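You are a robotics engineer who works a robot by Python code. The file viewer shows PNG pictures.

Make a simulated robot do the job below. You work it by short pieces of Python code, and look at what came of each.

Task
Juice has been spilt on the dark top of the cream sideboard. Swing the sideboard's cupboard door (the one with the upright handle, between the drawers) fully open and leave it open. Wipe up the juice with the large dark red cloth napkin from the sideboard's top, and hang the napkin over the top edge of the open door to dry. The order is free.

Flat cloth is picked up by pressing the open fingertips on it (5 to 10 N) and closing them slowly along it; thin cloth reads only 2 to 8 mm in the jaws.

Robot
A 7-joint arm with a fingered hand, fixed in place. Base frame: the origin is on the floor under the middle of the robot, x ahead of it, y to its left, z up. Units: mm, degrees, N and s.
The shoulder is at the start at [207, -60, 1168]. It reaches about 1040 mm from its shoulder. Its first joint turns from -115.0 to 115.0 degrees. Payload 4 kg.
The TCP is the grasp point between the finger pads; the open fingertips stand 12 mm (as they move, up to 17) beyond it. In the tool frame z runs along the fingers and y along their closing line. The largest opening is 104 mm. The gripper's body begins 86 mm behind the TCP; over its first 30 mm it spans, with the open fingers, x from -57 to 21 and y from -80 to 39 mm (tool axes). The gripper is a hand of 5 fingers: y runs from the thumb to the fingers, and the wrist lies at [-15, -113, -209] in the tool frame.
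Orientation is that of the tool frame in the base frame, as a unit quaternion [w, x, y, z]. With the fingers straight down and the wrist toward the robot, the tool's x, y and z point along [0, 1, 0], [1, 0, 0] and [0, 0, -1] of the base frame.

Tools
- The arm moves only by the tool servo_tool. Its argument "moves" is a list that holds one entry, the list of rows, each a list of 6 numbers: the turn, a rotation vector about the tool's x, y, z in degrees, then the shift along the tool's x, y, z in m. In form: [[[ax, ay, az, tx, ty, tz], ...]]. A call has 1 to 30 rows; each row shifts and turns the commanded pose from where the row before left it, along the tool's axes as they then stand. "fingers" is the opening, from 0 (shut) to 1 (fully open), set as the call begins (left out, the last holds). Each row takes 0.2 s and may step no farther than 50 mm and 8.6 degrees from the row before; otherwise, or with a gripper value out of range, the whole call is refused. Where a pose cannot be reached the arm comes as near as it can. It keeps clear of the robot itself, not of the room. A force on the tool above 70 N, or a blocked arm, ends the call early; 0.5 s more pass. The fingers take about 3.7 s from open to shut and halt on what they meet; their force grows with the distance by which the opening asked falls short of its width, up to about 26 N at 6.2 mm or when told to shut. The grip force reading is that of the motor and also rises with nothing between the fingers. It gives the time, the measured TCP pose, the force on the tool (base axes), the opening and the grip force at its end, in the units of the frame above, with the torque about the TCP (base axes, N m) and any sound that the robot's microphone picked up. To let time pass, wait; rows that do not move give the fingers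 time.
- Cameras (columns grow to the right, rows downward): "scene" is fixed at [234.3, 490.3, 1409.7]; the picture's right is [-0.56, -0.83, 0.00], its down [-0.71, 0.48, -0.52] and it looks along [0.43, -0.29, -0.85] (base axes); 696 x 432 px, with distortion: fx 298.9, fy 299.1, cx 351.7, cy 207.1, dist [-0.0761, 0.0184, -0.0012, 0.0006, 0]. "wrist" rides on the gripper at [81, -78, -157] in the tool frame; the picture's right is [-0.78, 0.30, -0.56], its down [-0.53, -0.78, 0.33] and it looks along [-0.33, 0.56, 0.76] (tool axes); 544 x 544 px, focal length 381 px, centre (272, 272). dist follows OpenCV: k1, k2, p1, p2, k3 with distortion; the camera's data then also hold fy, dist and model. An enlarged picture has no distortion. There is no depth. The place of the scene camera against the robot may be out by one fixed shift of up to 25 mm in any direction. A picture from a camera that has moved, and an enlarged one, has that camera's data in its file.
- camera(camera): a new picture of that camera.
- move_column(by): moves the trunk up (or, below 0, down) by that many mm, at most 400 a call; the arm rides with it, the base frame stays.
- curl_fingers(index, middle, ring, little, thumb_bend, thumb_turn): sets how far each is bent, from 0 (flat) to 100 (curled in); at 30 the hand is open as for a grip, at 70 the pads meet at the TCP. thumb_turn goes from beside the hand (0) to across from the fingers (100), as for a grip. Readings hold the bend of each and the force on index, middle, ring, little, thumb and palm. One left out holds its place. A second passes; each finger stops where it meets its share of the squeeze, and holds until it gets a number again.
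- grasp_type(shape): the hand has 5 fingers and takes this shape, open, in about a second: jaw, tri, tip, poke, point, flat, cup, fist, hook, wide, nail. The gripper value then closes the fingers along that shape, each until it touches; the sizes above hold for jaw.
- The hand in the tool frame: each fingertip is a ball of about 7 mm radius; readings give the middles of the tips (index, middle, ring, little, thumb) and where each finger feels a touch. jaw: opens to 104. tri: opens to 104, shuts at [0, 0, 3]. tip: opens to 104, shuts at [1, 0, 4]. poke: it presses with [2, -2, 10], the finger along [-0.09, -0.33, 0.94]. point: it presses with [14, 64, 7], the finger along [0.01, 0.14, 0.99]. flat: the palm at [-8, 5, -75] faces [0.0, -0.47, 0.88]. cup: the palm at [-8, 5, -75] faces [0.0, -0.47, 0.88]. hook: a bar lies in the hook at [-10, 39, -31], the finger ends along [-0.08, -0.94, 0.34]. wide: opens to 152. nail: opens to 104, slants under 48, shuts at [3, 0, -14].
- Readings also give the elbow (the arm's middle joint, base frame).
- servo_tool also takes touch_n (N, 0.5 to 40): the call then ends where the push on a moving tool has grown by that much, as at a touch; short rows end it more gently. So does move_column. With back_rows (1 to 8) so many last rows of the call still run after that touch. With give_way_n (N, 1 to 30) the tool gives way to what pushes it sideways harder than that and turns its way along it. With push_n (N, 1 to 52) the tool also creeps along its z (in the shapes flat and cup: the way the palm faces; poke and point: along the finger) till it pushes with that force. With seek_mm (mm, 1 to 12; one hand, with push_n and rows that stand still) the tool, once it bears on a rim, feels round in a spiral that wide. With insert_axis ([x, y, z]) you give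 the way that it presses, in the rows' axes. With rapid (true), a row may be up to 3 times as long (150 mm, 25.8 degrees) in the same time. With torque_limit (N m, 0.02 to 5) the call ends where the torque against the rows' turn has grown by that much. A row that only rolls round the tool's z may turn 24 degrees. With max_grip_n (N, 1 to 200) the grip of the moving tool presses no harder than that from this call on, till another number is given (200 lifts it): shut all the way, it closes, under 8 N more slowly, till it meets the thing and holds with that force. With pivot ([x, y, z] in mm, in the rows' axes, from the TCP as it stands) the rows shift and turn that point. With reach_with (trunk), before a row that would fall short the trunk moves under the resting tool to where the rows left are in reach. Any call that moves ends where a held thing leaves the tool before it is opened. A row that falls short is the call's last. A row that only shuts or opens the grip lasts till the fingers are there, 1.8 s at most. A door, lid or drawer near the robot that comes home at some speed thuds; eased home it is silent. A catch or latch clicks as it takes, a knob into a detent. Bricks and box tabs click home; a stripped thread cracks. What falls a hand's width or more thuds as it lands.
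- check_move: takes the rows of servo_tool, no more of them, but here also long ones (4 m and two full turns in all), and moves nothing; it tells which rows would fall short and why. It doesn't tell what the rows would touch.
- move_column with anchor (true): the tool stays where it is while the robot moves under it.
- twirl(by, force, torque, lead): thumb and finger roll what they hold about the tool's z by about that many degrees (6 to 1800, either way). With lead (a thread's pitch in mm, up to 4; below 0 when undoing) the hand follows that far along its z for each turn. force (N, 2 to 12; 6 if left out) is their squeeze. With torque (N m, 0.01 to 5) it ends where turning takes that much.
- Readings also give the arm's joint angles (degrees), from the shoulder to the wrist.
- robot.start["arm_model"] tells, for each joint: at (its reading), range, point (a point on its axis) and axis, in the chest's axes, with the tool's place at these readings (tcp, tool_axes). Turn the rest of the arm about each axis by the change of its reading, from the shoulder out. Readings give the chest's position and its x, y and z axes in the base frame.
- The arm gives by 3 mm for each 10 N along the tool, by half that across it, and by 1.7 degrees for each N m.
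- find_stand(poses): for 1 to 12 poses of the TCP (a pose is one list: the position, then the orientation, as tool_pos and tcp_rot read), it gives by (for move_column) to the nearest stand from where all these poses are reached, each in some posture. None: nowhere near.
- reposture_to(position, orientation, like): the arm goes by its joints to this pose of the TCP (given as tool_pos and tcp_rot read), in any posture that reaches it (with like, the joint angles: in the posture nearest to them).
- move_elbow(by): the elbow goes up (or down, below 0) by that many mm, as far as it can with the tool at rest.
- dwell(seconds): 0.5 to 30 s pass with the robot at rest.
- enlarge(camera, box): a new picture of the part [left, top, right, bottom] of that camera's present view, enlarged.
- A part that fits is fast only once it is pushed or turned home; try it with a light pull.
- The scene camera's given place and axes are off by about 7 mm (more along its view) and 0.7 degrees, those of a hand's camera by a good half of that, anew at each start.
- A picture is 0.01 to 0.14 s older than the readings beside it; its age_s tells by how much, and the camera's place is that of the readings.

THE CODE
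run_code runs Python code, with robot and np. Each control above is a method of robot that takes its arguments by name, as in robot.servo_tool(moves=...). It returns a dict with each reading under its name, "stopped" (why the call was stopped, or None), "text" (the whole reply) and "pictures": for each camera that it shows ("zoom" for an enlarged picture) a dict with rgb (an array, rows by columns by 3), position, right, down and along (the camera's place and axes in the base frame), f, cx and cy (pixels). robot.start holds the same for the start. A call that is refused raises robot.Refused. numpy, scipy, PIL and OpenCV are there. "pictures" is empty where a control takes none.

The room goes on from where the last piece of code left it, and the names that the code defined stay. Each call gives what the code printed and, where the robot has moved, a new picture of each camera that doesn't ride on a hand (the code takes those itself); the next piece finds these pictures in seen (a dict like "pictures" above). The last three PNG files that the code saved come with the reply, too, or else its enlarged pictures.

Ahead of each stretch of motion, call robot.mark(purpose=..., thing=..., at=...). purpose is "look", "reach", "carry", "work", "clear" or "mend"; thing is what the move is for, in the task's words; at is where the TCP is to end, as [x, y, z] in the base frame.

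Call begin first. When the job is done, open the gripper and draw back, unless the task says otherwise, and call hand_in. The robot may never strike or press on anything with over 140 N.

Request:
begin()

```text
The code runs in /workdir/runs/start0.
t: 0.0
tool_pos: [534.7, 233.6, 1128.4]
tcp_rot: [0.0, 0.706, 0.708, 0.0]
force: [0.4, -0.6, 0.2]
wrist_torque: [-0.02, 0.0, 0.01]
gripper_width: 104.0
finger_force: 0.1
shape: jaw
bend: [30.0, 30.0, 30.0, 30.0, 30.0, 97.0]
finger forces: [0.1, 0.1, 0.1, 0.0, 0.0, 0.0]
fingertips: [[5.5, 57.9, 3.2], [-11.1, 59.0, 3.9], [-28.7, 58.5, -0.2], [-42.8, 56.4, -18.9], [-0.7, -58.7, 2.1]]
joint angles: [-54.9, 3.6, -2.4, 134.0, -60.5, 33.1, 102.2]
elbow: [248.1, -7.2, 1588.5]
trunk travel left (down, up): [-703.0, 207.0]
chest position: [208.1, 0.0, 1166.3]
chest axes: [[1.0, 0.0004, -0.0006], [-0.0004, 1.0, -0.0002], [0.0006, 0.0002, 1.0]]
at 0 s; pictures: scene
```

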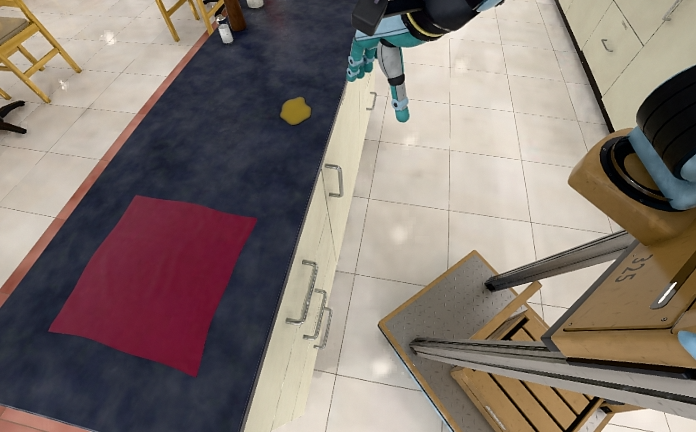

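```python
from PIL import Image
import json
s=robot.start
for k,v in s.items():
    if k not in('pictures','text'): print(k,v)
for k,p in s['pictures'].items():
    print(k,{a:(b if a!='rgb' else b.shape) for a,b in p.items()})
r=robot.camera(camera='wrist')
p=r['pictures']['wrist']
print({a:(b if a!='rgb' else b.shape) for a,b in p.items()})
W0=p
S0=s['pictures']['scene']
Image.fromarray(p['rgb']).resize((1088,1088),Image.LANCZOS).save('w0.png')
Image.fromarray(S0['rgb']).resize((1392,864),Image.LANCZOS).save('s0.png')
```

```text
stopped None
t 0.0
tool_pos [534.7, 233.6, 1128.4]
tcp_rot [0.0, 0.706, 0.708, 0.0]
force [0.4, -0.6, 0.2]
wrist_torque [-0.02, 0.0, 0.01]
gripper_width 104.0
finger_force 0.1
shape jaw
bend [30.0, 30.0, 30.0, 30.0, 30.0, 97.0]
finger forces [0.1, 0.1, 0.1, 0.0, 0.0, 0.0]
fingertips [[5.5, 57.9, 3.2], [-11.1, 59.0, 3.9], [-28.7, 58.5, -0.2], [-42.8, 56.4, -18.9], [-0.7, -58.7, 2.1]]
joint angles [-54.9, 3.6, -2.4, 134.0, -60.5, 33.1, 102.2]
elbow [248.1, -7.2, 1588.5]
trunk travel left (down, up) [-703.0, 207.0]
chest position [208.1, 0.0, 1166.3]
chest axes [[1.0, 0.0004, -0.0006], [-0.0004, 1.0, -0.0002], [0.0006, 0.0002, 1.0]]
arm_model {'at': [-54.89, 3.62, -2.38, 133.97, -60.5, 33.1, 102.16], 'range': [[-112.0, 112.0], [-18.0, 155.0], [-147.0, 147.0], [2.0, 147.0], [-164.0, 164.0], [-115.0, 115.0], [-172.0, 172.0]], 'point': [[-0.7, -60.2, -99.5], [-0.7, -60.2, 0.5], [3.8, -53.6, 127.4], [38.8, -6.6, 421.1], [106.3, 81.1, 359.4], [211.8, 217.7, 170.7], [253.9, 217.7, 114.8]], 'axis': [[0.0006, 0.0002, -1.0], [-0.818, 0.5752, -0.0004], [0.0357, 0.0515, 0.998], [-0.7935, 0.6086, -0.003], [0.4125, 0.534, -0.738], [-0.7803, -0.211, -0.5888], [0.6023, 0.0003, -0.7983]], 'slides': [False, False, False, False, False, False, False], 'tcp': [325.3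, 232.7, -38.5], 'tool_axes': [[-0.0005, 1.0, 0.0001], [1.0, 0.0005, 0.0006], [0.0006, 0.0001, -1.0]]}
scene {'position': array([ 234.3,  490.3, 1409.7]), 'right': array([-0.5621, -0.8271,  0.    ]), 'down': array([-0.7051,  0.4791, -0.5228]), 'along': array([ 0.4324, -0.2938, -0.8525]), 'f': 298.9, 'cx': 351.7, 'cy': 207.1, 'fy': 299.1, 'dist': array([-0.0761,  0.0184, -0.0012,  0.0006,  0.    ]), 'model': 'radial', 'age_s': 0.099, 'rgb': (432, 696, 3)}
wrist {'position': array([ 456.7,  313.5, 1285.2]), 'right': array([ 0.2973, -0.7759,  0.5565]), 'down': array([-0.7762, -0.5358, -0.3324]), 'along': array([ 0.556 , -0.3331, -0.7615]), 'f': 380.9, 'cx': 272.0, 'cy': 272.0, 'age_s': 0.045, 'rgb': (544, 544, 3)}
{'position': array([ 456.7,  313.5, 1285.2]), 'right': array([ 0.2973, -0.7759,  0.5565]), 'down': array([-0.7762, -0.5358, -0.3324]), 'along': array([ 0.556 , -0.3331, -0.7615]), 'f': 380.9, 'cx': 272.0, 'cy': 272.0, 'age_s': 0.045, 'rgb': (544, 544, 3)}
at 0 s; pictures: w0.png, s0.png
```

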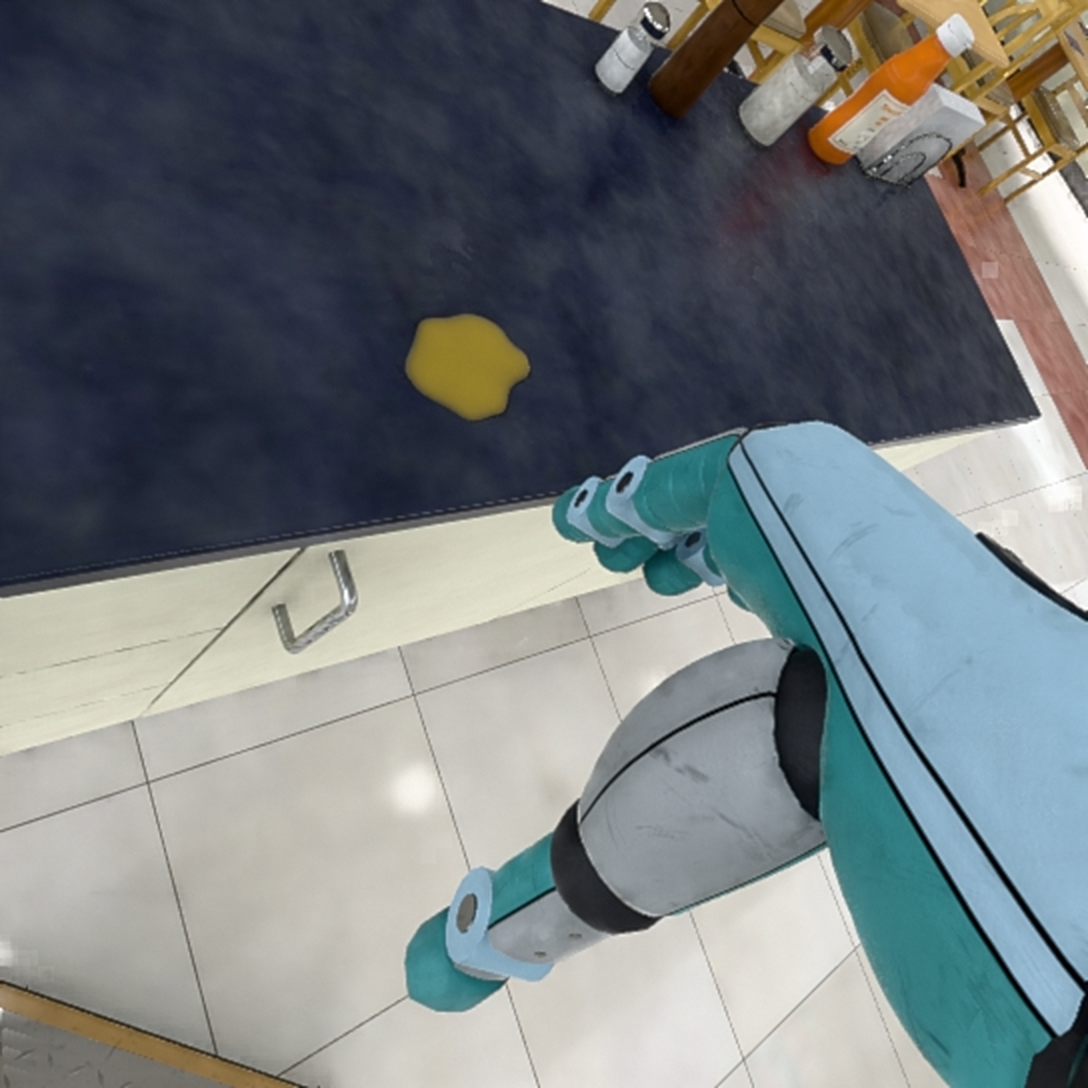

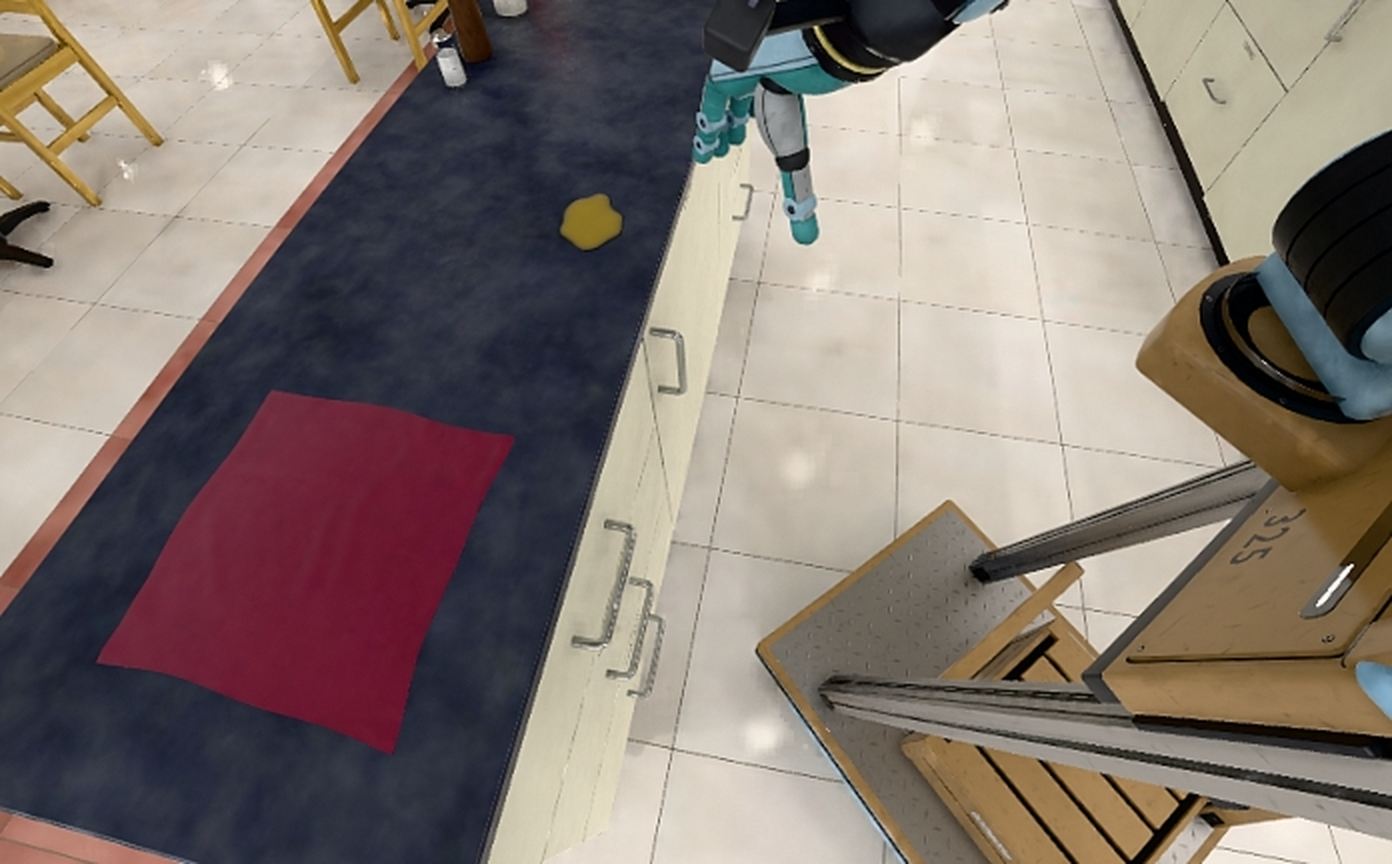

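```python
import cv2
def zoom(cam,box,name):
    r=robot.enlarge(camera=cam,box=box)
    p=r['pictures']['zoom']
    Image.fromarray(p['rgb']).save(name)
    print(name,{a:(b if a!='rgb' else b.shape) for a,b in p.items()})
    return p
Z1=zoom('scene',[290,130,380,220],'z1.png')
Z2=zoom('wrist',[110,250,200,340],'z2.png')
Z3=zoom('scene',[300,50,420,190],'z3.png')
```

```text
z1.png {'position': array([ 234.3,  490.3, 1409.7]), 'right': array([-0.5621, -0.8271,  0.    ]), 'down': array([-0.7051,  0.4791, -0.5228]), 'along': array([ 0.4324, -0.2938, -0.8525]), 'f': 1433.3, 'cx': 429.1, 'cy': 372.2, 'age_s': 0.099, 'rgb': (434, 696, 3)}
z2.png {'position': array([ 456.7,  313.5, 1285.2]), 'right': array([ 0.2973, -0.7759,  0.5565]), 'down': array([-0.7762, -0.5358, -0.3324]), 'along': array([ 0.556 , -0.3331, -0.7615]), 'f': 2302.6, 'cx': 979.2, 'cy': 133.0, 'age_s': 0.045, 'rgb': (544, 544, 3)}
z3.png {'position': array([ 234.3,  490.3, 1409.7]), 'right': array([-0.5621, -0.8271,  0.    ]), 'down': array([-0.7051,  0.4791, -0.5228]), 'along': array([ 0.4324, -0.2938, -0.8525]), 'f': 905.5, 'cx': 322.3, 'cy': 485.9, 'age_s': 0.099, 'rgb': (434, 696, 3)}
at 0 s; pictures: z1.png, z2.png, z3.png
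```

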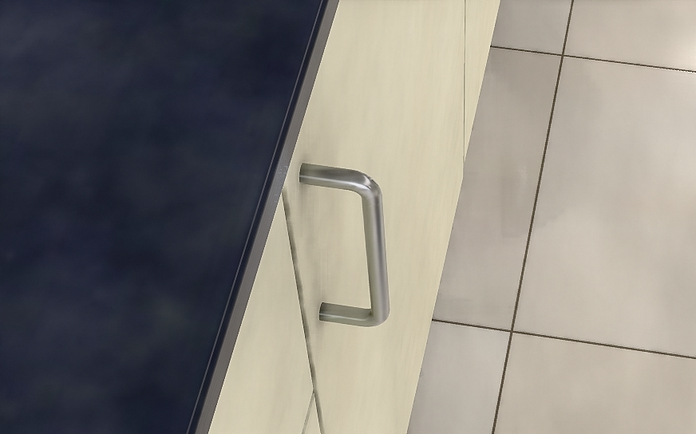

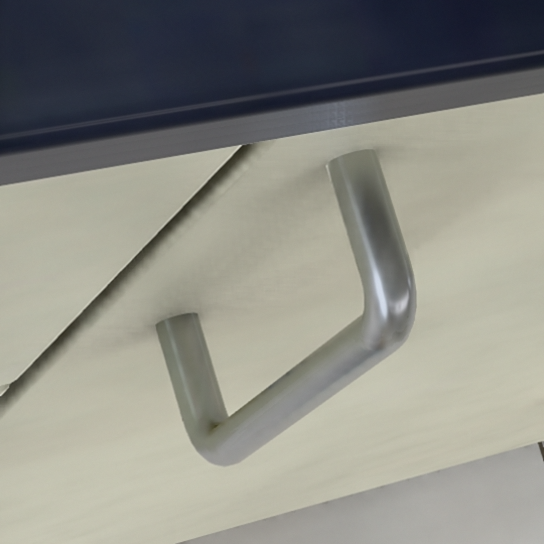

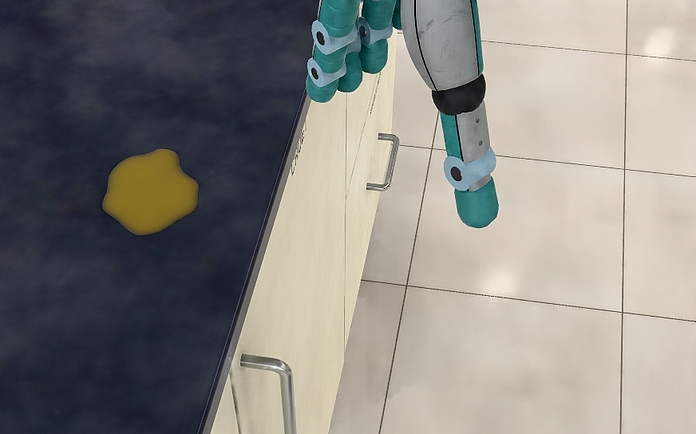

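```python
from scipy.spatial.transform import Rotation as Rot, Slerp
np.set_printoptions(precision=2,suppress=True,linewidth=150)
def ray(p,u,v):
    if 'dist' in p and p['dist'] is not None:
        K=np.array([[p['f'],0,p['cx']],[0,p['fy'],p['cy']],[0,0,1.]])
        x,y=cv2.undistortPoints(np.array([[[u,v]]],float),K,np.array(p['dist'],float))[0,0]
    else:
        x=(u-p['cx'])/p['f'];y=(v-p['cy'])/p['f']
    d=x*np.array(p['right'])+y*np.array(p['down'])+np.array(p['along'])
    return np.array(p['position'],float),d/np.linalg.norm(d)
def tri(*rs):
    A=np.zeros((3,3));b=np.zeros(3)
    for o,d in rs:
        M=np.eye(3)-np.outer(d,d);A+=M;b+=M@o
    X=np.linalg.solve(A,b)
    return X,[round(float(np.linalg.norm(np.cross(X-o,d))),1) for o,d in rs]
def onz(p,u,v,z):
    o,d=ray(p,u,v);return o+d*(z-o[2])/d[2]
def onplane(p,u,v,P0,n):
    o,d=ray(p,u,v);return o+d*((P0-o)@n)/(d@n)
def proj(p,X):
    X=np.array(X,float)-p['position']
    c=np.array([X@p['right'],X@p['down'],X@p['along']])
    if 'dist' in p:
        K=np.array([[p['f'],0,p['cx']],[0,p['fy'],p['cy']],[0,0,1.]])
        return cv2.projectPoints(c[None],np.zeros(3),np.zeros(3),K,np.array(p['dist'],float))[0][0,0]
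    return np.array([p['cx']+p['f']*c[0]/c[2],p['cy']+p['f']*c[1]/c[2]])
print('top foot',tri(ray(Z1,301,173),ray(Z2,351,159)))
print('bot foot',tri(ray(Z1,321,312),ray(Z2,177,321)))
print('top corner',tri(ray(Z1,371,186),ray(Z2,392,322)))
print('bot corner',tri(ray(Z1,379,317),ray(Z2,219,448)))
print('juice',tri(ray(Z3,151,193),ray(W0,466/2,365/2)))
print('salt base',tri(ray(S0,455/2,80/2),ray(W0,610/2,82/2)))
print('mill base',tri(ray(S0,478/2,55/2),ray(W0,672/2,100/2)))
print('floor cross',onz(Z1,513,331,0),onz(W0,414/2,694/2,0),tri(ray(Z1,513,331),ray(W0,414/2,694/2)))
print('floor cross',onz(Z1,563,55,0),onz(W0,590/2,636/2,0),tri(ray(Z1,563,55),ray(W0,590/2,636/2)))
print('floor cross',onz(S0,709/2,548/2,0),onz(W0,148/2,782/2,0),tri(ray(S0,709/2,548/2),ray(W0,148/2,782/2)))
def Rq(q): return Rot.from_quat([q[1],q[2],q[3],q[0]]).as_matrix()
def qR(R):
    q=Rot.from_matrix(R).as_quat();return [float(q[3]),float(q[0]),float(q[1]),float(q[2])]
R0=Rq(s['tcp_rot']);P0=np.array(s['tool_pos'])
for t in s['fingertips']:
    X=P0+R0@np.array(t);print(X,proj(Z3,X),proj(W0,X)*2)
```

```text
top foot (array([744.4 , 236.58, 722.3 ]), [2.0, 2.0])
bot foot (array([736.96, 238.09, 580.17]), [1.5, 1.5])
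top corner (array([708.54, 207.72, 726.48]), [2.5, 2.5])
bot corner (array([705.2 , 209.49, 589.18]), [2.1, 2.1])
juice (array([920.33, 229.37, 799.28]), [0.8, 0.8])
salt base (array([1493.9 ,  239.96,  774.71]), [5.7, 5.7])
mill base (array([1588.37,  154.75,  766.29]), [11.3, 11.3])
floor cross [ 940.88 -108.93    0.  ] [ 948.01 -113.35    0.  ] (array([ 968.89, -132.09,  -55.34]), [0.5, 0.5])
floor cross [1259.68 -422.52    0.  ] [1260.26 -430.57    0.  ] (array([1283.22, -447.62,  -34.34]), [3.2, 3.2])
floor cross [624.8 208.5   0. ] [633.63 205.35   0.  ] (array([639.28, 200.03, -48.54]), [1.6, 1.6])
[ 592.58  239.26 1125.2 ] [334.29  55.14] [574.72 501.08]
[ 593.73  222.67 1124.5 ] [358.97  44.6 ] [616.54 529.76]
[ 593.28  205.07 1128.6 ] [386.87  26.56] [667.81 557.63]
[ 591.22  190.96 1147.3 ] [413.55 -15.25] [745.41 568.45]
[ 476.    232.73 1126.3 ] [487.98 173.19] [447.85 933.5 ]
at 0 s; pictures: none, as the robot has not moved
```

```python
Z4=zoom('scene',[335,30,425,130],'z4.png')
Z5=zoom('wrist',[230,200,380,350],'z5.png')
Z6=zoom('scene',[320,80,390,190],'z6.png')
```

```text
z4.png {'position': array([ 234.3,  490.3, 1409.7]), 'right': array([-0.56, -0.83,  0.  ]), 'down': array([-0.71,  0.48, -0.52]), 'along': array([ 0.43, -0.29, -0.85]), 'f': 1242.3, 'cx': 227.1, 'cy': 756.0, 'age_s': 0.099, 'rgb': (434, 696, 3)}
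z5.png {'position': array([ 456.7,  313.5, 1285.2]), 'right': array([ 0.3 , -0.78,  0.56]), 'down': array([-0.78, -0.54, -0.33]), 'along': array([ 0.56, -0.33, -0.76]), 'f': 1381.6, 'cx': 152.3, 'cy': 261.1, 'age_s': 0.045, 'rgb': (544, 544, 3)}
z6.png {'position': array([ 234.3,  490.3, 1409.7]), 'right': array([-0.56, -0.83,  0.  ]), 'down': array([-0.71,  0.48, -0.52]), 'along': array([ 0.43, -0.29, -0.85]), 'f': 1163.2, 'cx': 335.1, 'cy': 500.7, 'age_s': 0.099, 'rgb': (434, 696, 3)}
at 0 s; pictures: z4.png, z5.png, z6.png
```

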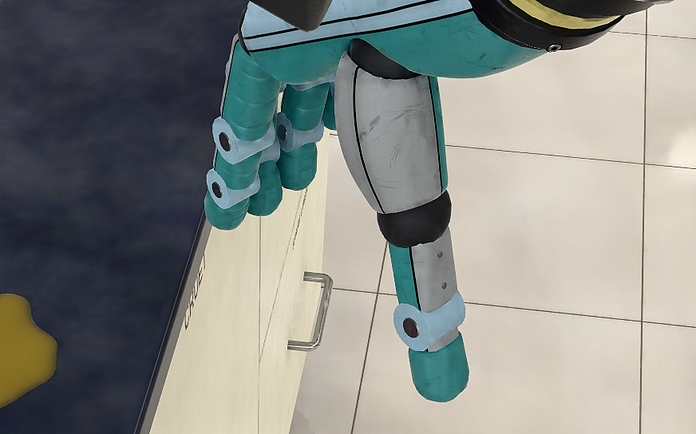

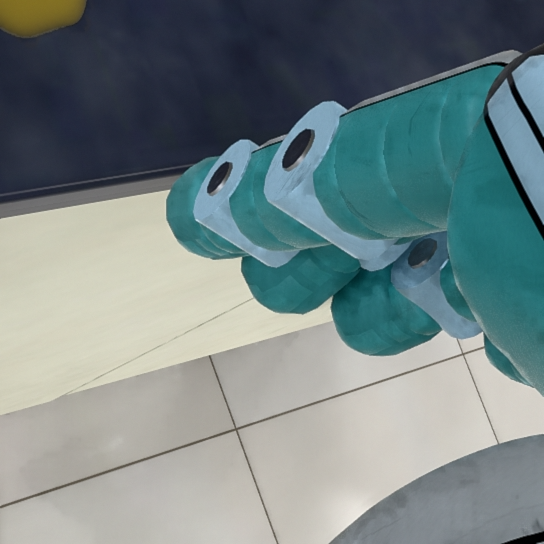

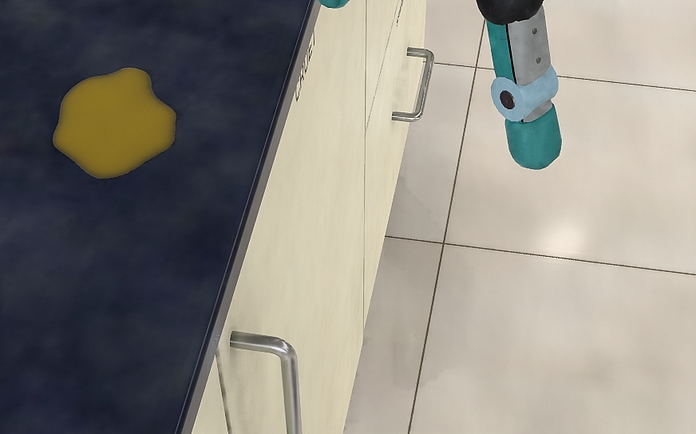

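```python
from scipy.optimize import least_squares
def corr(p,x,Rt=None):
    # x: shift(3), rot(3 deg); for wrist in tool axes Rt
    q=dict(p)
    sh=np.array(x[:3]);rv=np.radians(x[3:6])
    if Rt is not None: sh=Rt@sh;rv=Rt@rv
    M=Rot.from_rotvec(rv).as_matrix()
    q['position']=p['position']+sh
    for k in('right','down','along'):q[k]=M@p[k]
    return q
tips=[P0+R0@np.array(t) for t in s['fingertips']]
# obs: name, pic, Rt, u,v, sigma
obs=[('tf',Z1,None,301,173,2),('tf',Z2,R0,351,159,3),('bf',Z1,None,321,312,2),('bf',Z2,R0,177,321,3),
('tc',Z1,None,371,186,3),('tc',Z2,R0,392,322,6),('bc',Z1,None,379,317,3),('bc',Z2,R0,219,448,6),
('ju',Z3,None,151,193,2),('ju',W0,R0,233,182.5,1),
('f1',Z1,None,513,331,1.5),('f1',W0,R0,207,347,.7),('f2',Z1,None,563,55,1.5),('f2',Z5,R0,236,429,1.5),
('f3',S0,None,354.5,274,.7),('f3',W0,R0,74,391,.7),('f4',Z6,None,475,67,1.5),('f4',Z5,R0,463,353,1.5),
('t0',Z4,None,226,210,5),('t1',Z4,None,263,198,5),('t2',Z4,None,297,172,5),('t4',Z4,None,440,377,8),
('t1',Z5,R0,285,272,14),('t2',Z5,R0,378,312,14),('t4',W0,R0,223,485,8)]
known={'t%d'%i:tips[i] for i in range(5)}
def bundle(obs,known,extra=None):
    names=sorted({o[0] for o in obs}-set(known))
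    X0=[tri(*[ray(o[1],o[3],o[4]) for o in obs if o[0]==n])[0] for n in names]
    def f(x):
        pts=dict(known);pts.update({n:x[12+3*i:15+3*i] for i,n in enumerate(names)})
        r=list(x[:3]/14)+list(x[3:6]/.5)+list(x[6:9]/3)+list(x[9:12]/.3)
        for n,p,Rt,u,v,sg in obs:
            q=corr(p,x[:6]) if Rt is None else corr(p,x[6:12],Rt)
            r+=list((proj(q,pts[n])-[u,v])/sg)
        for n in names:
            if n[0]=='f': r.append(pts[n][2]/1.)
        r+=list((pts['tf']-pts['bf'])[:2]/1.)
        if extra: r+=extra(pts)
        return np.array(r)
    sol=least_squares(f,np.r_[np.zeros(12),np.ravel(X0)])
    x=sol.x
    print('cost',sol.cost,'scene',x[:6],'wrist',x[6:12])
    C=np.sqrt(np.diag(np.linalg.inv(sol.jac.T@sol.jac)))
    pts={n:x[12+3*i:15+3*i] for i,n in enumerate(names)}
    for i,n in enumerate(names): print(n,pts[n],'+-',C[12+3*i:15+3*i])
    return x[:6],x[6:12],pts,sol
xs,xw,pts,sol=bundle(obs,known)
print(sol.fun)
```

```text
cost 5.4914354391657945 scene [  9.13 -13.99  10.77   0.59  -0.2   -0.41] wrist [ 2.33  3.62 -0.75 -0.11 -0.16 -0.2 ]
bc [689.17 217.9  646.53] +- [ 6.16  3.85 12.91]
bf [717.35 245.18 641.33] +- [4.88 2.85 9.59]
f1 [ 955.18 -115.59   -0.01] +- [6.14 5.77 1.  ]
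f2 [1270.81 -432.34    0.  ] +- [7.8  7.34 1.  ]
f3 [640.14 204.59  -0.  ] +- [5.33 5.1  1.  ]
f4 [1587.07 -748.19    0.  ] +- [10.58  9.99  1.  ]
ju [852.39 245.52 877.85] +- [11.91  3.88 11.47]
tc [686.47 218.54 784.2 ] +- [ 5.97  3.54 10.38]
tf [717.41 245.43 783.43] +- [4.87 2.67 7.5 ]
[ 0.65 -1.    0.77  1.19 -0.41 -0.82  0.78  1.21 -0.25 -0.35 -0.52 -0.68  0.4   0.13  0.08 -0.14 -0.02 -0.02 -0.16 -0.13  0.03  0.   -0.01 -0.02
  0.07  0.01 -0.02 -0.06 -0.02 -0.02 -0.01  0.02 -0.65 -0.07  0.37  0.87 -0.03  0.11  0.1  -0.02 -0.12 -0.1  -0.01  0.09  0.46  0.1  -0.1  -0.35
  0.16  0.31 -0.46 -0.4   0.34 -0.29 -0.32 -0.05 -0.1  -0.48 -0.1   0.29 -0.   -0.74 -0.01  0.   -0.    0.    0.06  0.25]
at 0 s; pictures: none, as the robot has not moved
```

```python
S=corr(S0,xs);W=corr(W0,xw,R0)
zt=878
print('napkin',[onz(S,u/2,v/2,zt) for u,v in[(272,391),(514,436),(393,754),(97,662)]])
print('front edge',[onz(S,u/2,v/2,zt) for u,v in[(480,860),(580,510),(690,170)]],[onz(W,u/2,v/2,zt) for u,v in[(0,585),(550,494),(1040,415)]])
print('back edge',[onz(S,u/2,v/2,zt) for u,v in[(0,620),(420,70)]], 'left end',[onz(S,u/2,v/2,zt) for u,v in[(0,808),(190,862)]])
n=np.array([-0.707,-0.707,0]);F=pts['tf']
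print('door far edge',[onplane(corr(Z6,xs),u,v,F,n) for u,v in[(366,5),(363,345)]],[onplane(corr(Z5,xw,R0),u,v,F,n) for u,v in[(252,298),(60,398)]])
print('door near edge',[onplane(W,u/2,v/2,F,n) for u,v in[(303,548),(222,630),(143,716)]])
print('base corners',[onz(S,u/2,v/2,300) for u,v in[(757,650),(948,500)]],[onz(S,u/2,v/2,200) for u,v in[(757,650),(948,500)]])
print('juice outline',[onz(corr(Z6,xs),u,v,zt) for u,v in[(52,140),(100,179),(176,125),(140,68),(70,88)]])
Z7=zoom('wrist',[0,250,300,400],'z7.png')
Z8=zoom('scene',[30,170,290,400],'z8.png')
Z9=zoom('scene',[340,200,696,432],'z9.png')
```

```text
napkin [array([826.57, 680.15, 878.  ]), array([610.81, 471.9 , 878.  ]), array([396.07, 687.33, 878.  ]), array([617.27, 896.23, 878.  ])]
front edge [array([289.72, 657.65, 878.  ]), array([497.69, 454.13, 878.  ]), array([867.56,  76.13, 878.  ])] [array([565.5 , 381.71, 878.  ]), array([800.61, 146.8 , 878.  ]), array([1523.8 , -580.52,  878.  ])]
back edge [array([713.03, 973.24, 878.  ]), array([1384.76,  300.24,  878.  ])] left end [array([537.38, 976.45, 878.  ]), array([411.94, 851.3 , 878.  ])]
door far edge [array([1123.28, -160.45,  643.73]), array([1134.32, -171.48,   59.06])] [array([1129.4 , -166.57,  415.26]), array([1139.49, -176.66,   65.88])]
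door near edge [array([693.28, 269.56, 810.72]), array([692.19, 270.64, 591.07]), array([697.1 , 265.74, 105.8 ])]
base corners [array([351.15, 300.13, 300.  ]), array([ 358.36, -193.14,  300.  ])] [array([360.76, 284.41, 200.  ]), array([ 368.62, -252.88,  200.  ])]
juice outline [array([863.37, 287.99, 878.  ]), array([811.77, 279.3 , 878.  ]), array([827.59, 211.92, 878.  ]), array([893.21, 202.78, 878.  ]), array([903.13, 253.31, 878.  ])]
z7.png {'position': array([ 456.7,  313.5, 1285.2]), 'right': array([ 0.3 , -0.78,  0.56]), 'down': array([-0.78, -0.54, -0.33]), 'along': array([ 0.56, -0.33, -0.76]), 'f': 690.8, 'cx': 493.2, 'cy': 175.9, 'age_s': 0.045, 'rgb': (544, 544, 3)}
z8.png {'position': array([ 234.3,  490.3, 1409.7]), 'right': array([-0.56, -0.83,  0.  ]), 'down': array([-0.71,  0.48, -0.52]), 'along': array([ 0.43, -0.29, -0.85]), 'f': 519.2, 'cx': 689.0, 'cy': 68.3, 'age_s': 0.099, 'rgb': (434, 696, 3)}
z9.png {'position': array([ 234.3,  490.3, 1409.7]), 'right': array([-0.56, -0.83,  0.  ]), 'down': array([-0.71,  0.48, -0.52]), 'along': array([ 0.43, -0.29, -0.85]), 'f': 515.1, 'cx': 36.9, 'cy': 12.1, 'age_s': 0.099, 'rgb': (434, 696, 3)}
at 0 s; pictures: z7.png, z8.png, z9.png
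```

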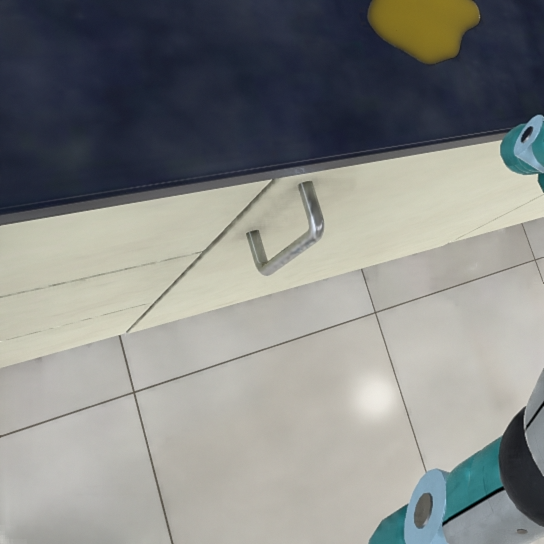

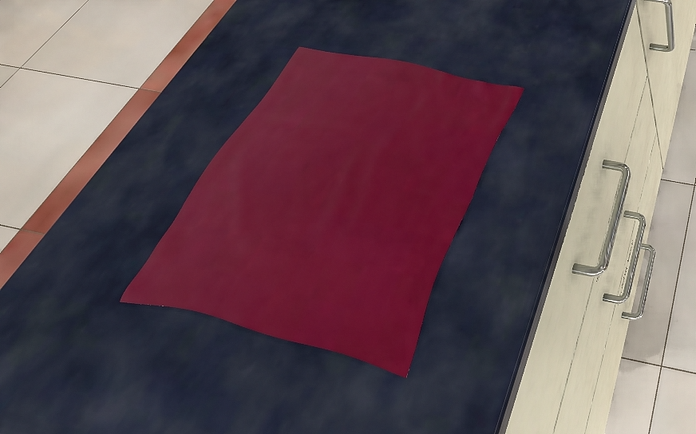

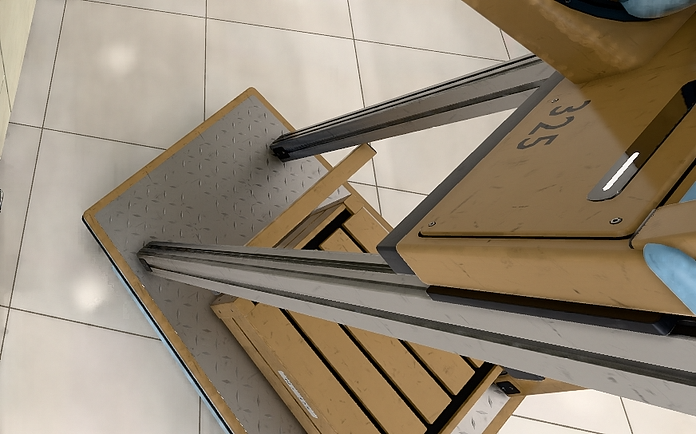

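```python
UP=np.array([0,0,1.])
def dirv(a): return np.array([np.cos(np.radians(a)),np.sin(np.radians(a)),0])
def Rz(a): return Rot.from_euler('z',a,degrees=True).as_matrix()
def Rdown(yaw):
    y=dirv(yaw);z=-UP;return np.c_[np.cross(y,z),y,z]
def Rhandle(psi,t):
    z=dirv(psi)*np.cos(np.radians(t))-UP*np.sin(np.radians(t));y=dirv(psi-90);return np.c_[np.cross(y,z),y,z]
def rows_from(P,R,poses):
    rows=[]
    for P2,R2 in poses:
        rv=Rot.from_matrix(R.T@R2).as_rotvec(degrees=True);t=R.T@(np.array(P2)-P)/1000
        rows.append([float(a) for a in np.r_[rv,t]]);P,R=np.array(P2,float),R2
    return rows
AM=s['arm_model']
def fk(q,chest=np.array(s['chest position'])):
    T=np.eye(4);out=[]
    for i in range(7):
        p=np.array(AM['point'][i]);a=np.array(AM['axis'][i]);a=a/np.linalg.norm(a)
        out.append((T@np.r_[p,1])[:3]+chest)
        M=Rot.from_rotvec(a*np.radians(q[i]-AM['at'][i])).as_matrix()
        A=np.eye(4);A[:3,:3]=M;A[:3,3]=p-M@p;T=T@A
    return (T@np.r_[AM['tcp'],1])[:3]+chest,T[:3,:3]@np.array(AM['tool_axes']).T,out
H=np.array([1118,-156,0.]);bar=np.array([688,218,715.])
for t in(20,35,50):
  for rel in (0,):
    Rg=Rhandle(45+rel,t);Pg=bar+12*dirv(45)
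    poses=[(Pg-Rg[:,2]*90,Rg),(Pg,Rg)]+[(H+Rz(a)@(Pg-H),Rz(a)@Rg) for a in range(5,95,5)]
    r=robot.check_move(moves=[rows_from(P0,R0,poses)])
    print(t,rel,r['text'])
```

```text
20 0 would fall short: row 1, 2, 3, 4, 5, 6, 7, 8, 9, 10, 11, 12, 13, 14, 15, 16, 17, 18, 19, 20 (row 1: joint 4, 7 at its end (1 is at the shoulder); short by 292.0 mm and 59.0 degrees; no clear posture reaches the last pose from here; with reach_with the robot looks for a place from which the rows are in reach)
fingertips at the last pose, as now bent (base frame): [[771.0, -535.0, 720.0], [775.0, -538.0, 704.0], [782.0, -544.0, 689.0], [796.0, -562.0, 681.0], [690.0, -619.0, 715.0]]
35 0 would fall short: row 1, 2, 3, 4, 5, 6, 7, 8, 9, 10, 11, 12, 13, 14, 15, 16, 17, 18, 19, 20 (row 1: joint 5, 7 at its end (1 is at the shoulder); short by 103.0 mm and 19.0 degrees; no clear posture reaches the last pose from here; with reach_with the robot looks for a place from which the rows are in reach)
fingertips at the last pose, as now bent (base frame): [[770.0, -534.0, 718.0], [777.0, -539.0, 703.0], [787.0, -549.0, 691.0], [802.0, -567.0, 690.0], [691.0, -619.0, 713.0]]
50 0 would fall short: row 1, 2, 3, 4, 5, 6, 7, 8, 9, 10, 11, 12, 13, 14, 15, 16, 17, 18, 19, 20 (row 1: joint 5, 7 at its end (1 is at the shoulder); short by 13.0 mm and 2.0 degrees; no clear posture reaches the last pose from here; with reach_with the robot looks for a place from which the rows are in reach)
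fingertips at the last pose, as now bent (base frame): [[769.0, -534.0, 717.0], [779.0, -542.0, 705.0], [790.0, -553.0, 697.0], [805.0, -571.0, 702.0], [690.0, -620.0, 714.0]]
at 0 s; pictures: scene
```

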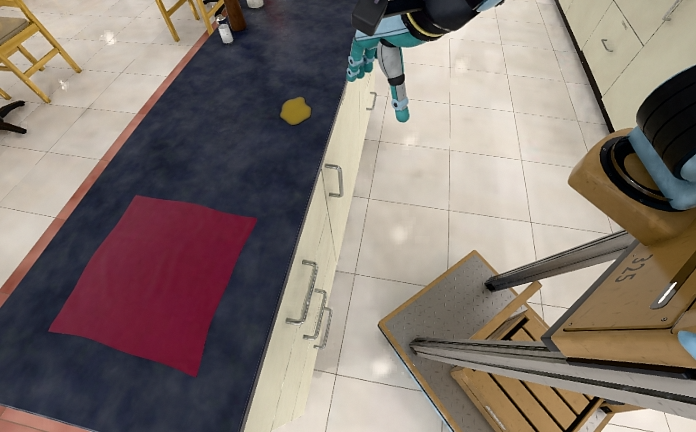

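```python
RNG=np.array(AM['range']);CH0=np.array(s['chest position'])
def ik(P,R,q0,dz=0,w=0.02,fix3=None):
    ch=CH0+[0,0,dz];q0=np.clip(np.array(q0,float),RNG[:,0]+.01,RNG[:,1]-.01)
    def f(q):
        p,r,_=fk(q,ch)
        e=np.r_[p-P,Rot.from_matrix(R.T@r).as_rotvec(degrees=True)*4,(q-q0)*w]
        if fix3 is not None:e=np.r_[e,(q[2]-fix3)*.3]
        return e
    so=least_squares(f,q0,bounds=(RNG[:,0],RNG[:,1]),max_nfev=60)
    return so.x,float(np.linalg.norm(so.fun[:6]))
q0=np.array(s['joint angles'])
def sols(P,R,dz=0,f3=(0,)):
    out=[]
    a=-np.degrees(np.arctan2(P[1]+60,P[0]-207))
    for j3 in f3:
        for seed in([a,60,j3,100,-90,50,100],[a,60,j3,100,90,-50,-80],[a,60,j3,100,0,-70,60],[a,60,j3,100,90,50,-60],[a,60,j3,100,-90,-50,120]):
            q,e=ik(P,R,seed,dz,0.002,j3)
            if e<2 and not any(np.abs(q-o).max()<5 for o in out):out.append(q)
    return out
for t in(20,35,50):
    Rg=Rhandle(45,t);Pg=bar+12*dirv(45)
    for a in(0,20,45,60):
        for q in sols(H+Rz(a)@(Pg-H),Rz(a)@Rg): print(t,a,q.round(0),fk(q)[2][3].round(0),fk(q)[2][5].round(0))
print('napkin')
for q in sols(np.array([535,612,890.]),Rdown(45)):print(q.round(0))
print('juice')
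for q in sols(np.array([852,245,890.]),Rdown(30)):print(q.round(0))
print('door')
for q in sols(np.array([800,-470,850.]),Rdown(-45)):print(q.round(0))
print('start')
for q in sols(P0,R0):print(q.round(0))
```

```text
20 0 [-40.  88.  -0. 110.  32. -89.  87.] [ 532.  214. 1143.] [474. 164. 773.]
20 0 [  13.  110.   43.  110.  164.   99. -155.] [ 592. -119.  994.] [473. 163. 771.]
20 20 [   5.   96.    0.  125.  -32. -110.   56.] [ 623.  -93. 1080.] [403. -76. 773.]
20 20 [   4.   96.   -0.  125.  148.  110. -124.] [ 623.  -93. 1080.] [403. -76. 773.]
20 45 [  55.   87.    0.  103. -103.  -71.   67.] [ 452. -408. 1150.] [ 436. -385.  773.]
20 45 [  55.   87.    0.  103.   77.   71. -113.] [ 452. -408. 1150.] [ 436. -385.  773.]
20 60 [  58.   92.    0.   69. -127.  -85.   93.] [ 433. -418. 1115.] [ 519. -554.  773.]
20 60 [ 58.  92.   0.  69.  53.  85. -87.] [ 433. -418. 1115.] [ 519. -554.  772.]
35 0 [-40.  81.  -0. 114.  35. -74.  76.] [ 531.  215. 1197.] [489. 179. 823.]
35 20 [  -1.   89.    0.  132.  -19. -102.   53.] [ 632.  -52. 1131.] [412. -56. 823.]
35 20 [  -1.   89.   -0.  132.  161.  102. -127.] [ 632.  -51. 1131.] [412. -56. 823.]
35 45 [ 53.  80.   0. 113. -94. -61.  53.] [ 463. -400. 1198.] [ 436. -364.  823.]
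35 45 [  53.   80.    0.  113.   86.   61. -127.] [ 463. -399. 1198.] [ 436. -364.  823.]
35 60 [  57.   83.    0.   81. -125.  -71.   81.] [ 438. -418. 1175.] [ 513. -533.  823.]
35 60 [ 57.  83.   0.  81.  55.  71. -99.] [ 438. -418. 1175.] [ 513. -533.  823.]
50 0 [-41.  74.  -0. 114.  41. -58.  61.] [ 524.  214. 1243.] [513. 203. 866.]
50 0 [-98. 109. -58. 114. 164.  27.   1.] [ 189.  336. 1011.] [513. 205. 866.]
50 20 [ -9.  82.  -0. 136.  -5. -91.  50.] [ 628.    7. 1184.] [427. -25. 866.]
50 45 [ 50.  75.   0. 121. -78. -54.  34.] [ 479. -380. 1238.] [ 436. -330.  866.]
50 45 [  50.   75.    0.  121.  102.   54. -146.] [ 479. -380. 1238.] [ 436. -329.  866.]
50 60 [  56.   76.    0.   93. -118.  -57.   66.] [ 443. -410. 1228.] [ 504. -500.  866.]
50 60 [  56.   76.    0.   93.   62.   57. -114.] [ 443. -410. 1228.] [ 504. -500.  866.]
napkin
[-66.  56.   0.  86. -78.  13.  94.]
[-66.  56.   0.  86. 102. -13. -86.]
juice
[ -17.   53.    8.   94. -164.    3.  154.]
[-23.  53.   0.  94. -50.  -5.  45.]
[ -23.   53.   -0.   94.  129.    5. -135.]
door
[  34.   57.    0.   92. -130.    9.  139.]
[ 34.  57.   0.  92.  50.  -9. -41.]
start
[-52.   4.   0. 134. -60.  33. 102.]
[-52.   4.   0. 134. 120. -33. -78.]
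at 0 s; pictures: none, as the robot has not moved
```

```python
NIN=dirv(45);U=dirv(-45)
EDGE=np.array([565.5,381.7,0])@NIN
HANDPTS=np.array([[x,y,z] for x in(-58,24) for y in(-68,74) for z in(11,-86)]+[[105,-78,-157],[-15,-113,-209]],float)
def clearance(P,R):
    X=P+HANDPTS@R.T
    a=EDGE-X@NIN;b=X[:,2]-zt
    return min(np.hypot(max(i,0),max(j,0)) if (i>0 or j>0) else max(i,j) for i,j in zip(a,b))
Rg=Rhandle(45,35);Pg=bar+12*NIN
for back,upz in((100,60),(130,90),(150,120)):
    Ppre=Pg-back*NIN+upz*UP
    qpre,e=ik(Ppre,Rg,[-40,75,0,120,35,-74,76],0,0.002,0);print(Ppre,qpre,e)
    for a in np.linspace(0,1,11):
        p,r,o=fk(q0+(qpre-q0)*a);print(p.round(0),r[:,2],r[:,1],round(clearance(p,r)))
```

```text
[625.77 155.77 775.  ] [-38.71  76.17  -0.   133.48  31.79 -87.45  84.2 ] 3.0900915948074974e-05
[ 533.  232. 1128.] [ 0.  0. -1.] [ 1. -0.  0.] 246
[ 511.  268. 1068.] [-0.18  0.12 -0.98] [ 0.98 -0.   -0.18] 176
[ 497.  300. 1020.] [-0.31  0.26 -0.91] [ 0.95 -0.01 -0.33] 121
[493. 328. 979.] [-0.37  0.42 -0.83] [ 0.91 -0.04 -0.42] 74
[503. 346. 943.] [-0.35  0.57 -0.75] [ 0.87 -0.09 -0.48] 33
[524. 352. 908.] [-0.27  0.69 -0.67] [ 0.86 -0.15 -0.49] 0
[552. 342. 874.] [-0.12  0.77 -0.62] [ 0.84 -0.25 -0.47] -17
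[581. 315. 842.] [ 0.05  0.8  -0.6 ] [ 0.83 -0.36 -0.42] -13
[606. 272. 812.] [ 0.24  0.77 -0.58] [ 0.81 -0.49 -0.32] 8
[622. 217. 789.] [ 0.42  0.7  -0.58] [ 0.77 -0.61 -0.18] 45
[626. 156. 775.] [ 0.58  0.58 -0.57] [ 0.71 -0.71  0.  ] 94
[604.56 134.56 805.  ] [-37.93  73.86  -0.   140.33  31.11 -91.53  86.21] 4.0729897329106835e-05
[ 533.  232. 1128.] [ 0.  0. -1.] [ 1. -0.  0.] 246
[ 508.  265. 1067.] [-0.19  0.12 -0.97] [ 0.98 -0.   -0.19] 176
[ 490.  294. 1018.] [-0.32  0.27 -0.91] [ 0.94 -0.02 -0.34] 121
[484. 318. 978.] [-0.38  0.42 -0.82] [ 0.9  -0.05 -0.44] 78
[491. 334. 944.] [-0.36  0.57 -0.74] [ 0.86 -0.09 -0.49] 41
[510. 336. 912.] [-0.27  0.7  -0.66] [ 0.84 -0.16 -0.51] 13
[536. 323. 881.] [-0.12  0.78 -0.62] [ 0.83 -0.26 -0.49] 8
[564. 293. 853.] [ 0.06  0.81 -0.59] [ 0.82 -0.38 -0.43] 16
[587. 248. 829.] [ 0.25  0.77 -0.58] [ 0.8  -0.5  -0.33] 39
[602. 193. 812.] [ 0.43  0.69 -0.58] [ 0.76 -0.62 -0.19] 77
[605. 135. 805.] [ 0.58  0.58 -0.57] [ 0.71 -0.71  0.  ] 124
[590.42 120.42 835.  ] [-37.29  70.9   -0.   145.92  30.64 -93.99  87.25] 4.756846536147673e-05
[ 533.  232. 1128.] [ 0.  0. -1.] [ 1. -0.  0.] 246
[ 506.  262. 1066.] [-0.19  0.12 -0.97] [ 0.98 -0.   -0.19] 176
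[ 485.  288. 1017.] [-0.32  0.27 -0.91] [ 0.94 -0.02 -0.34] 124
[476. 310. 979.] [-0.38  0.43 -0.82] [ 0.89 -0.05 -0.44] 85
[481. 323. 947.] [-0.36  0.58 -0.73] [ 0.86 -0.1  -0.5 ] 53
[499. 324. 918.] [-0.27  0.7  -0.66] [ 0.84 -0.17 -0.52] 31
[524. 309. 891.] [-0.12  0.78 -0.61] [ 0.82 -0.26 -0.5 ] 28
[551. 277. 867.] [ 0.06  0.81 -0.59] [ 0.81 -0.38 -0.44] 38
[574. 232. 848.] [ 0.25  0.77 -0.58] [ 0.79 -0.51 -0.34] 62
[588. 177. 837.] [ 0.43  0.69 -0.58] [ 0.76 -0.63 -0.19] 99
[590. 120. 835.] [ 0.58  0.58 -0.57] [ 0.71 -0.71  0.  ] 144
at 0 s; pictures: none, as the robot has not moved
```

```python
Ppre=Pg-90*NIN+55*UP
def interp(Pa,Ra,Pb,Rb,a):
    return Pa+(Pb-Pa)*a,Ra@Rot.from_rotvec(Rot.from_matrix(Ra.T@Rb).as_rotvec()*a).as_matrix()
for a in(0.4,0.5,0.6,0.7):
    Pm,Rm=interp(P0,R0,Ppre,Rg,a)
    for f3 in(0,-15,15):
        qm,e=ik(Pm,Rm,[-45,45,0,130,20,-30,60],0,0.002,f3)
        path=[fk(q0+(qm-q0)*b) for b in np.linspace(0,1,11)]
        print(a,Pm.round(0),qm.round(0),round(e,1),'minclear',round(min(clearance(p,r) for p,r,o in path)),'mid',path[5][0].round(0))
for dz in(-200,-100,100,200):
    print('dz',dz)
    for a in(0,20,45):
        print(' h',a,[q.round(0) for q in sols(H+Rz(a)@(Pg-H),Rz(a)@Rg,dz)][:1])
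    print(' nap',[q.round(0) for q in sols(np.array([535,612,890.]),Rdown(45),dz)])
    print(' jui',[q.round(0) for q in sols(np.array([852,245,890.]),Rdown(30),dz)])
    print(' door',[q.round(0) for q in sols(np.array([800,-470,850.]),Rdown(-45),dz)])
```

```text
0.4 [574. 205. 985.] [-46.  26.  -0. 147.  44. -42.  23.] 1.5 minclear 119 mid [ 471.  303. 1032.]
0.4 [574. 205. 985.] [-59.  27. -15. 147.  39. -37.  31.] 1.5 minclear 116 mid [ 473.  291. 1026.]
0.4 [574. 205. 985.] [-32.  27.  15. 147.  48. -46.  17.] 1.5 minclear 115 mid [ 469.  314. 1036.]
0.5 [584. 198. 949.] [-44.  34.  -0. 147.  38. -50.  38.] 4.7 minclear 88 mid [ 476.  308. 1009.]
0.5 [584. 198. 949.] [-58.  36. -15. 147.  32. -45.  47.] 4.7 minclear 82 mid [ 477.  295. 1000.]
0.5 [584. 198. 949.] [-30.  36.  15. 147.  41. -56.  29.] 4.7 minclear 88 mid [ 474.  320. 1012.]
0.6 [594. 191. 913.] [-43.  44.  -0. 147.  32. -61.  51.] 0.6 minclear 56 mid [480. 314. 984.]
0.6 [594. 191. 913.] [-57.  45. -15. 147.  28. -56.  62.] 0.6 minclear 53 mid [480. 301. 974.]
0.6 [594. 191. 913.] [-28.  45.  15. 147.  35. -67.  40.] 0.6 minclear 61 mid [479. 325. 988.]
0.7 [603. 184. 878.] [-41.  53.  -0. 145.  31. -70.  60.] 0.0 minclear 27 mid [488. 323. 963.]
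0.7 [603. 184. 878.] [-57.  54. -15. 145.  28. -63.  73.] 0.0 minclear 35 mid [486. 310. 950.]
0.7 [603. 184. 878.] [-26.  54.  15. 145.  32. -77.  48.] 0.0 minclear 29 mid [488. 333. 967.]
dz -200
 h 0 [array([-40.,  51.,  -0., 133.,  37., -66.,  70.])]
 h 20 []
 h 45 [array([ 53.,  51.,   0., 131., -99., -62.,  64.])]
 nap [array([-66.,  39.,   0.,  84., -31.,  25.,  45.]), array([ -66.,   39.,    0.,   84.,  149.,  -25., -135.])]
 jui [array([-23.,  35.,   0.,  92.,  14.,  17., -19.]), array([ -12.,   36.,   17.,   92.,  162.,  -17., -172.]), array([ -24.,   35.,   -1.,   92., -164.,  -17.,  159.])]
 door [array([ 34.,  38.,   0.,  92., -27.,  14.,  35.]), array([  34.,   38.,    0.,   92.,  153.,  -14., -145.]), array([  20.,   40.,  -20.,   92., -157.,  -14.,  172.])]
dz -100
 h 0 [array([-40.,  67.,  -0., 125.,  35., -72.,  75.])]
 h 20 [array([  -1.,   76.,    0.,  145.,  -19., -101.,   53.])]
 h 45 [array([ 53.,  66.,   0., 123., -95., -61.,  56.])]
 nap [array([-66.,  47.,   0.,  87., -48.,  17.,  64.]), array([ -66.,   47.,    0.,   87.,  132.,  -17., -116.])]
 jui [array([-23.,  43.,   0.,  95.,  36.,   7., -42.]), array([ -16.,   43.,   10.,   95.,  163.,   -6., -172.]), array([ -23.,   43.,   -0.,   95., -143.,   -7.,  138.])]
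 door [array([ 34.,  47.,   0.,  94., -68.,   7.,  77.]), array([  34.,   47.,    0.,   94.,  112.,   -7., -103.]), array([  26.,   48.,  -13.,   94., -158.,   -3.,  172.])]
dz 100
 h 0 [array([-40.,  94.,  -0., 100.,  35., -74.,  76.])]
 h 20 [array([ -1., 102.,   0., 117., -19., -99.,  54.])]
 h 45 [array([ 53.,  94.,   0.,  98., -94., -61.,  53.])]
 nap [array([ -66.,   67.,    0.,   82., -105.,   13.,  123.]), array([-66.,  67.,   0.,  82.,  75., -13., -57.])]
 jui [array([ -15.,   65.,   12.,   90., -164.,   10.,  150.]), array([-23.,  64.,   0.,  90., -22., -11.,  16.]), array([ -23.,   64.,   -0.,   90.,  158.,   11., -164.])]
 door [array([  34.,   69.,    0.,   86., -150.,   13.,  159.]), array([ 34.,  69.,   0.,  86.,  30., -13., -21.]), array([  23.,   70.,  -16.,   86.,  164.,   11., -142.])]
dz 200
 h 0 [array([-40., 108.,   0.,  82.,  36., -70.,  73.])]
 h 20 [array([ -1., 113.,   0.,  99., -19., -93.,  56.])]
 h 45 [array([ 53., 108.,   0.,  80., -96., -62.,  58.])]
 nap [array([ -66.,   79.,    0.,   73., -119.,   14.,  137.]), array([-66.,  79.,   0.,  73.,  61., -14., -43.])]
 jui [array([ -13.,   77.,   15.,   81., -164.,   15.,  145.]), array([-23.,  76.,   0.,  82., -16., -15.,  10.]), array([ -23.,   76.,   -0.,   82.,  163.,   15., -170.])]
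 door [array([  34.,   81.,    0.,   76., -155.,   15.,  164.]), array([ 34.,  81.,   0.,  76.,  25., -15., -16.])]
at 0 s; pictures: none, as the robot has not moved
```

```python
from scipy.optimize import minimize
def ang(Ra,Rb): return np.degrees(Rot.from_matrix(Ra.T@Rb).magnitude())
def cost(x,verbose=False):
    qm=np.array([x[0],x[1],-2.4,x[2],x[3],x[4],x[5]])
    path=[fk(q0+(qm-q0)*b)[:2] for b in np.linspace(0,1,7)]
    pm,rm=path[-1]
    path+=[interp(pm,rm,Ppre,Rg,a) for a in np.linspace(0,1,7)[1:]]
    L=sum(np.linalg.norm(a[0]-b[0]) for a,b in zip(path,path[1:]));A=sum(ang(a[1],b[1]) for a,b in zip(path,path[1:]))
    c=[clearance(*p) for p in path]
    if verbose:
        print(qm,L,A)
        for p,cc in zip(path,c):print(p[0].round(0),p[1][:,2],p[1][:,1],round(cc))
        return qm,pm,rm
    return L+2.5*A+sum(max(0,65-i)**2 for i in c)*.2
so=minimize(cost,[-45,30,135,-10,-25,60],bounds=[(-90,30),(0,90),(60,142),(-60,60),(-70,-25),(-20,130)],method='L-BFGS-B',options={'maxiter':40})
qm,Pm,Rm=cost(so.x,True)
q=qm
for a in np.linspace(0,1,11):
    q,e=ik(*interp(Pm,Rm,Ppre,Rg,a),q,0,0.002,0);print(q.round(0),round(e,1))
```

```text
[-22.78  25.16  -2.4  142.   -43.44 -25.    83.65] 387.59811765317477 96.22223263985526
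[ 533.  232. 1128.] [ 0.  0. -1.] [ 1. -0.  0.] 246
[ 538.  228. 1090.] [-0.1   0.06 -0.99] [ 0.99  0.01 -0.1 ] 204
[ 543.  223. 1058.] [-0.19  0.14 -0.97] [ 0.98  0.02 -0.19] 169
[ 549.  217. 1031.] [-0.25  0.24 -0.94] [ 0.97  0.02 -0.26] 143
[ 557.  210. 1010.] [-0.28  0.34 -0.9 ] [ 0.95  0.02 -0.3 ] 123
[569. 200. 995.] [-0.28  0.45 -0.85] [ 0.95  0.01 -0.32] 110
[583. 186. 983.] [-0.25  0.56 -0.79] [ 0.95 -0.02 -0.31] 103
[591. 182. 947.] [-0.11  0.61 -0.78] [ 0.96 -0.14 -0.24] 81
[600. 179. 912.] [ 0.03  0.65 -0.76] [ 0.95 -0.26 -0.18] 66
[608. 175. 876.] [ 0.18  0.66 -0.73] [ 0.92 -0.38 -0.12] 65
[616. 171. 841.] [ 0.32  0.65 -0.69] [ 0.87 -0.5  -0.07] 70
[625. 167. 805.] [ 0.45  0.63 -0.63] [ 0.79 -0.61 -0.03] 77
[633. 163. 770.] [ 0.58  0.58 -0.57] [ 0.71 -0.71 -0.  ] 84
[-21.  25.  -0. 142. -42. -24.  82.] 0.0
[-21.  29.  -0. 144. -26. -31.  70.] 0.0
[-22.  34.  -0. 146. -16. -40.  64.] 0.0
[-24.  39.  -0. 146.  -8. -49.  62.] 0.0
[-25.  45.  -0. 146.  -2. -57.  62.] 0.0
[-27.  51.   0. 146.   3. -65.  64.] 0.0
[-29.  56.   0. 144.   8. -72.  67.] 0.0
[-32.  62.   0. 142.  14. -78.  71.] 0.0
[-34.  67.   0. 139.  20. -82.  75.] 0.0
[-36.  72.   0. 136.  26. -85.  79.] 0.0
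[-39.  76.   0. 132.  32. -86.  83.] 0.0
at 0 s; pictures: none, as the robot has not moved
```

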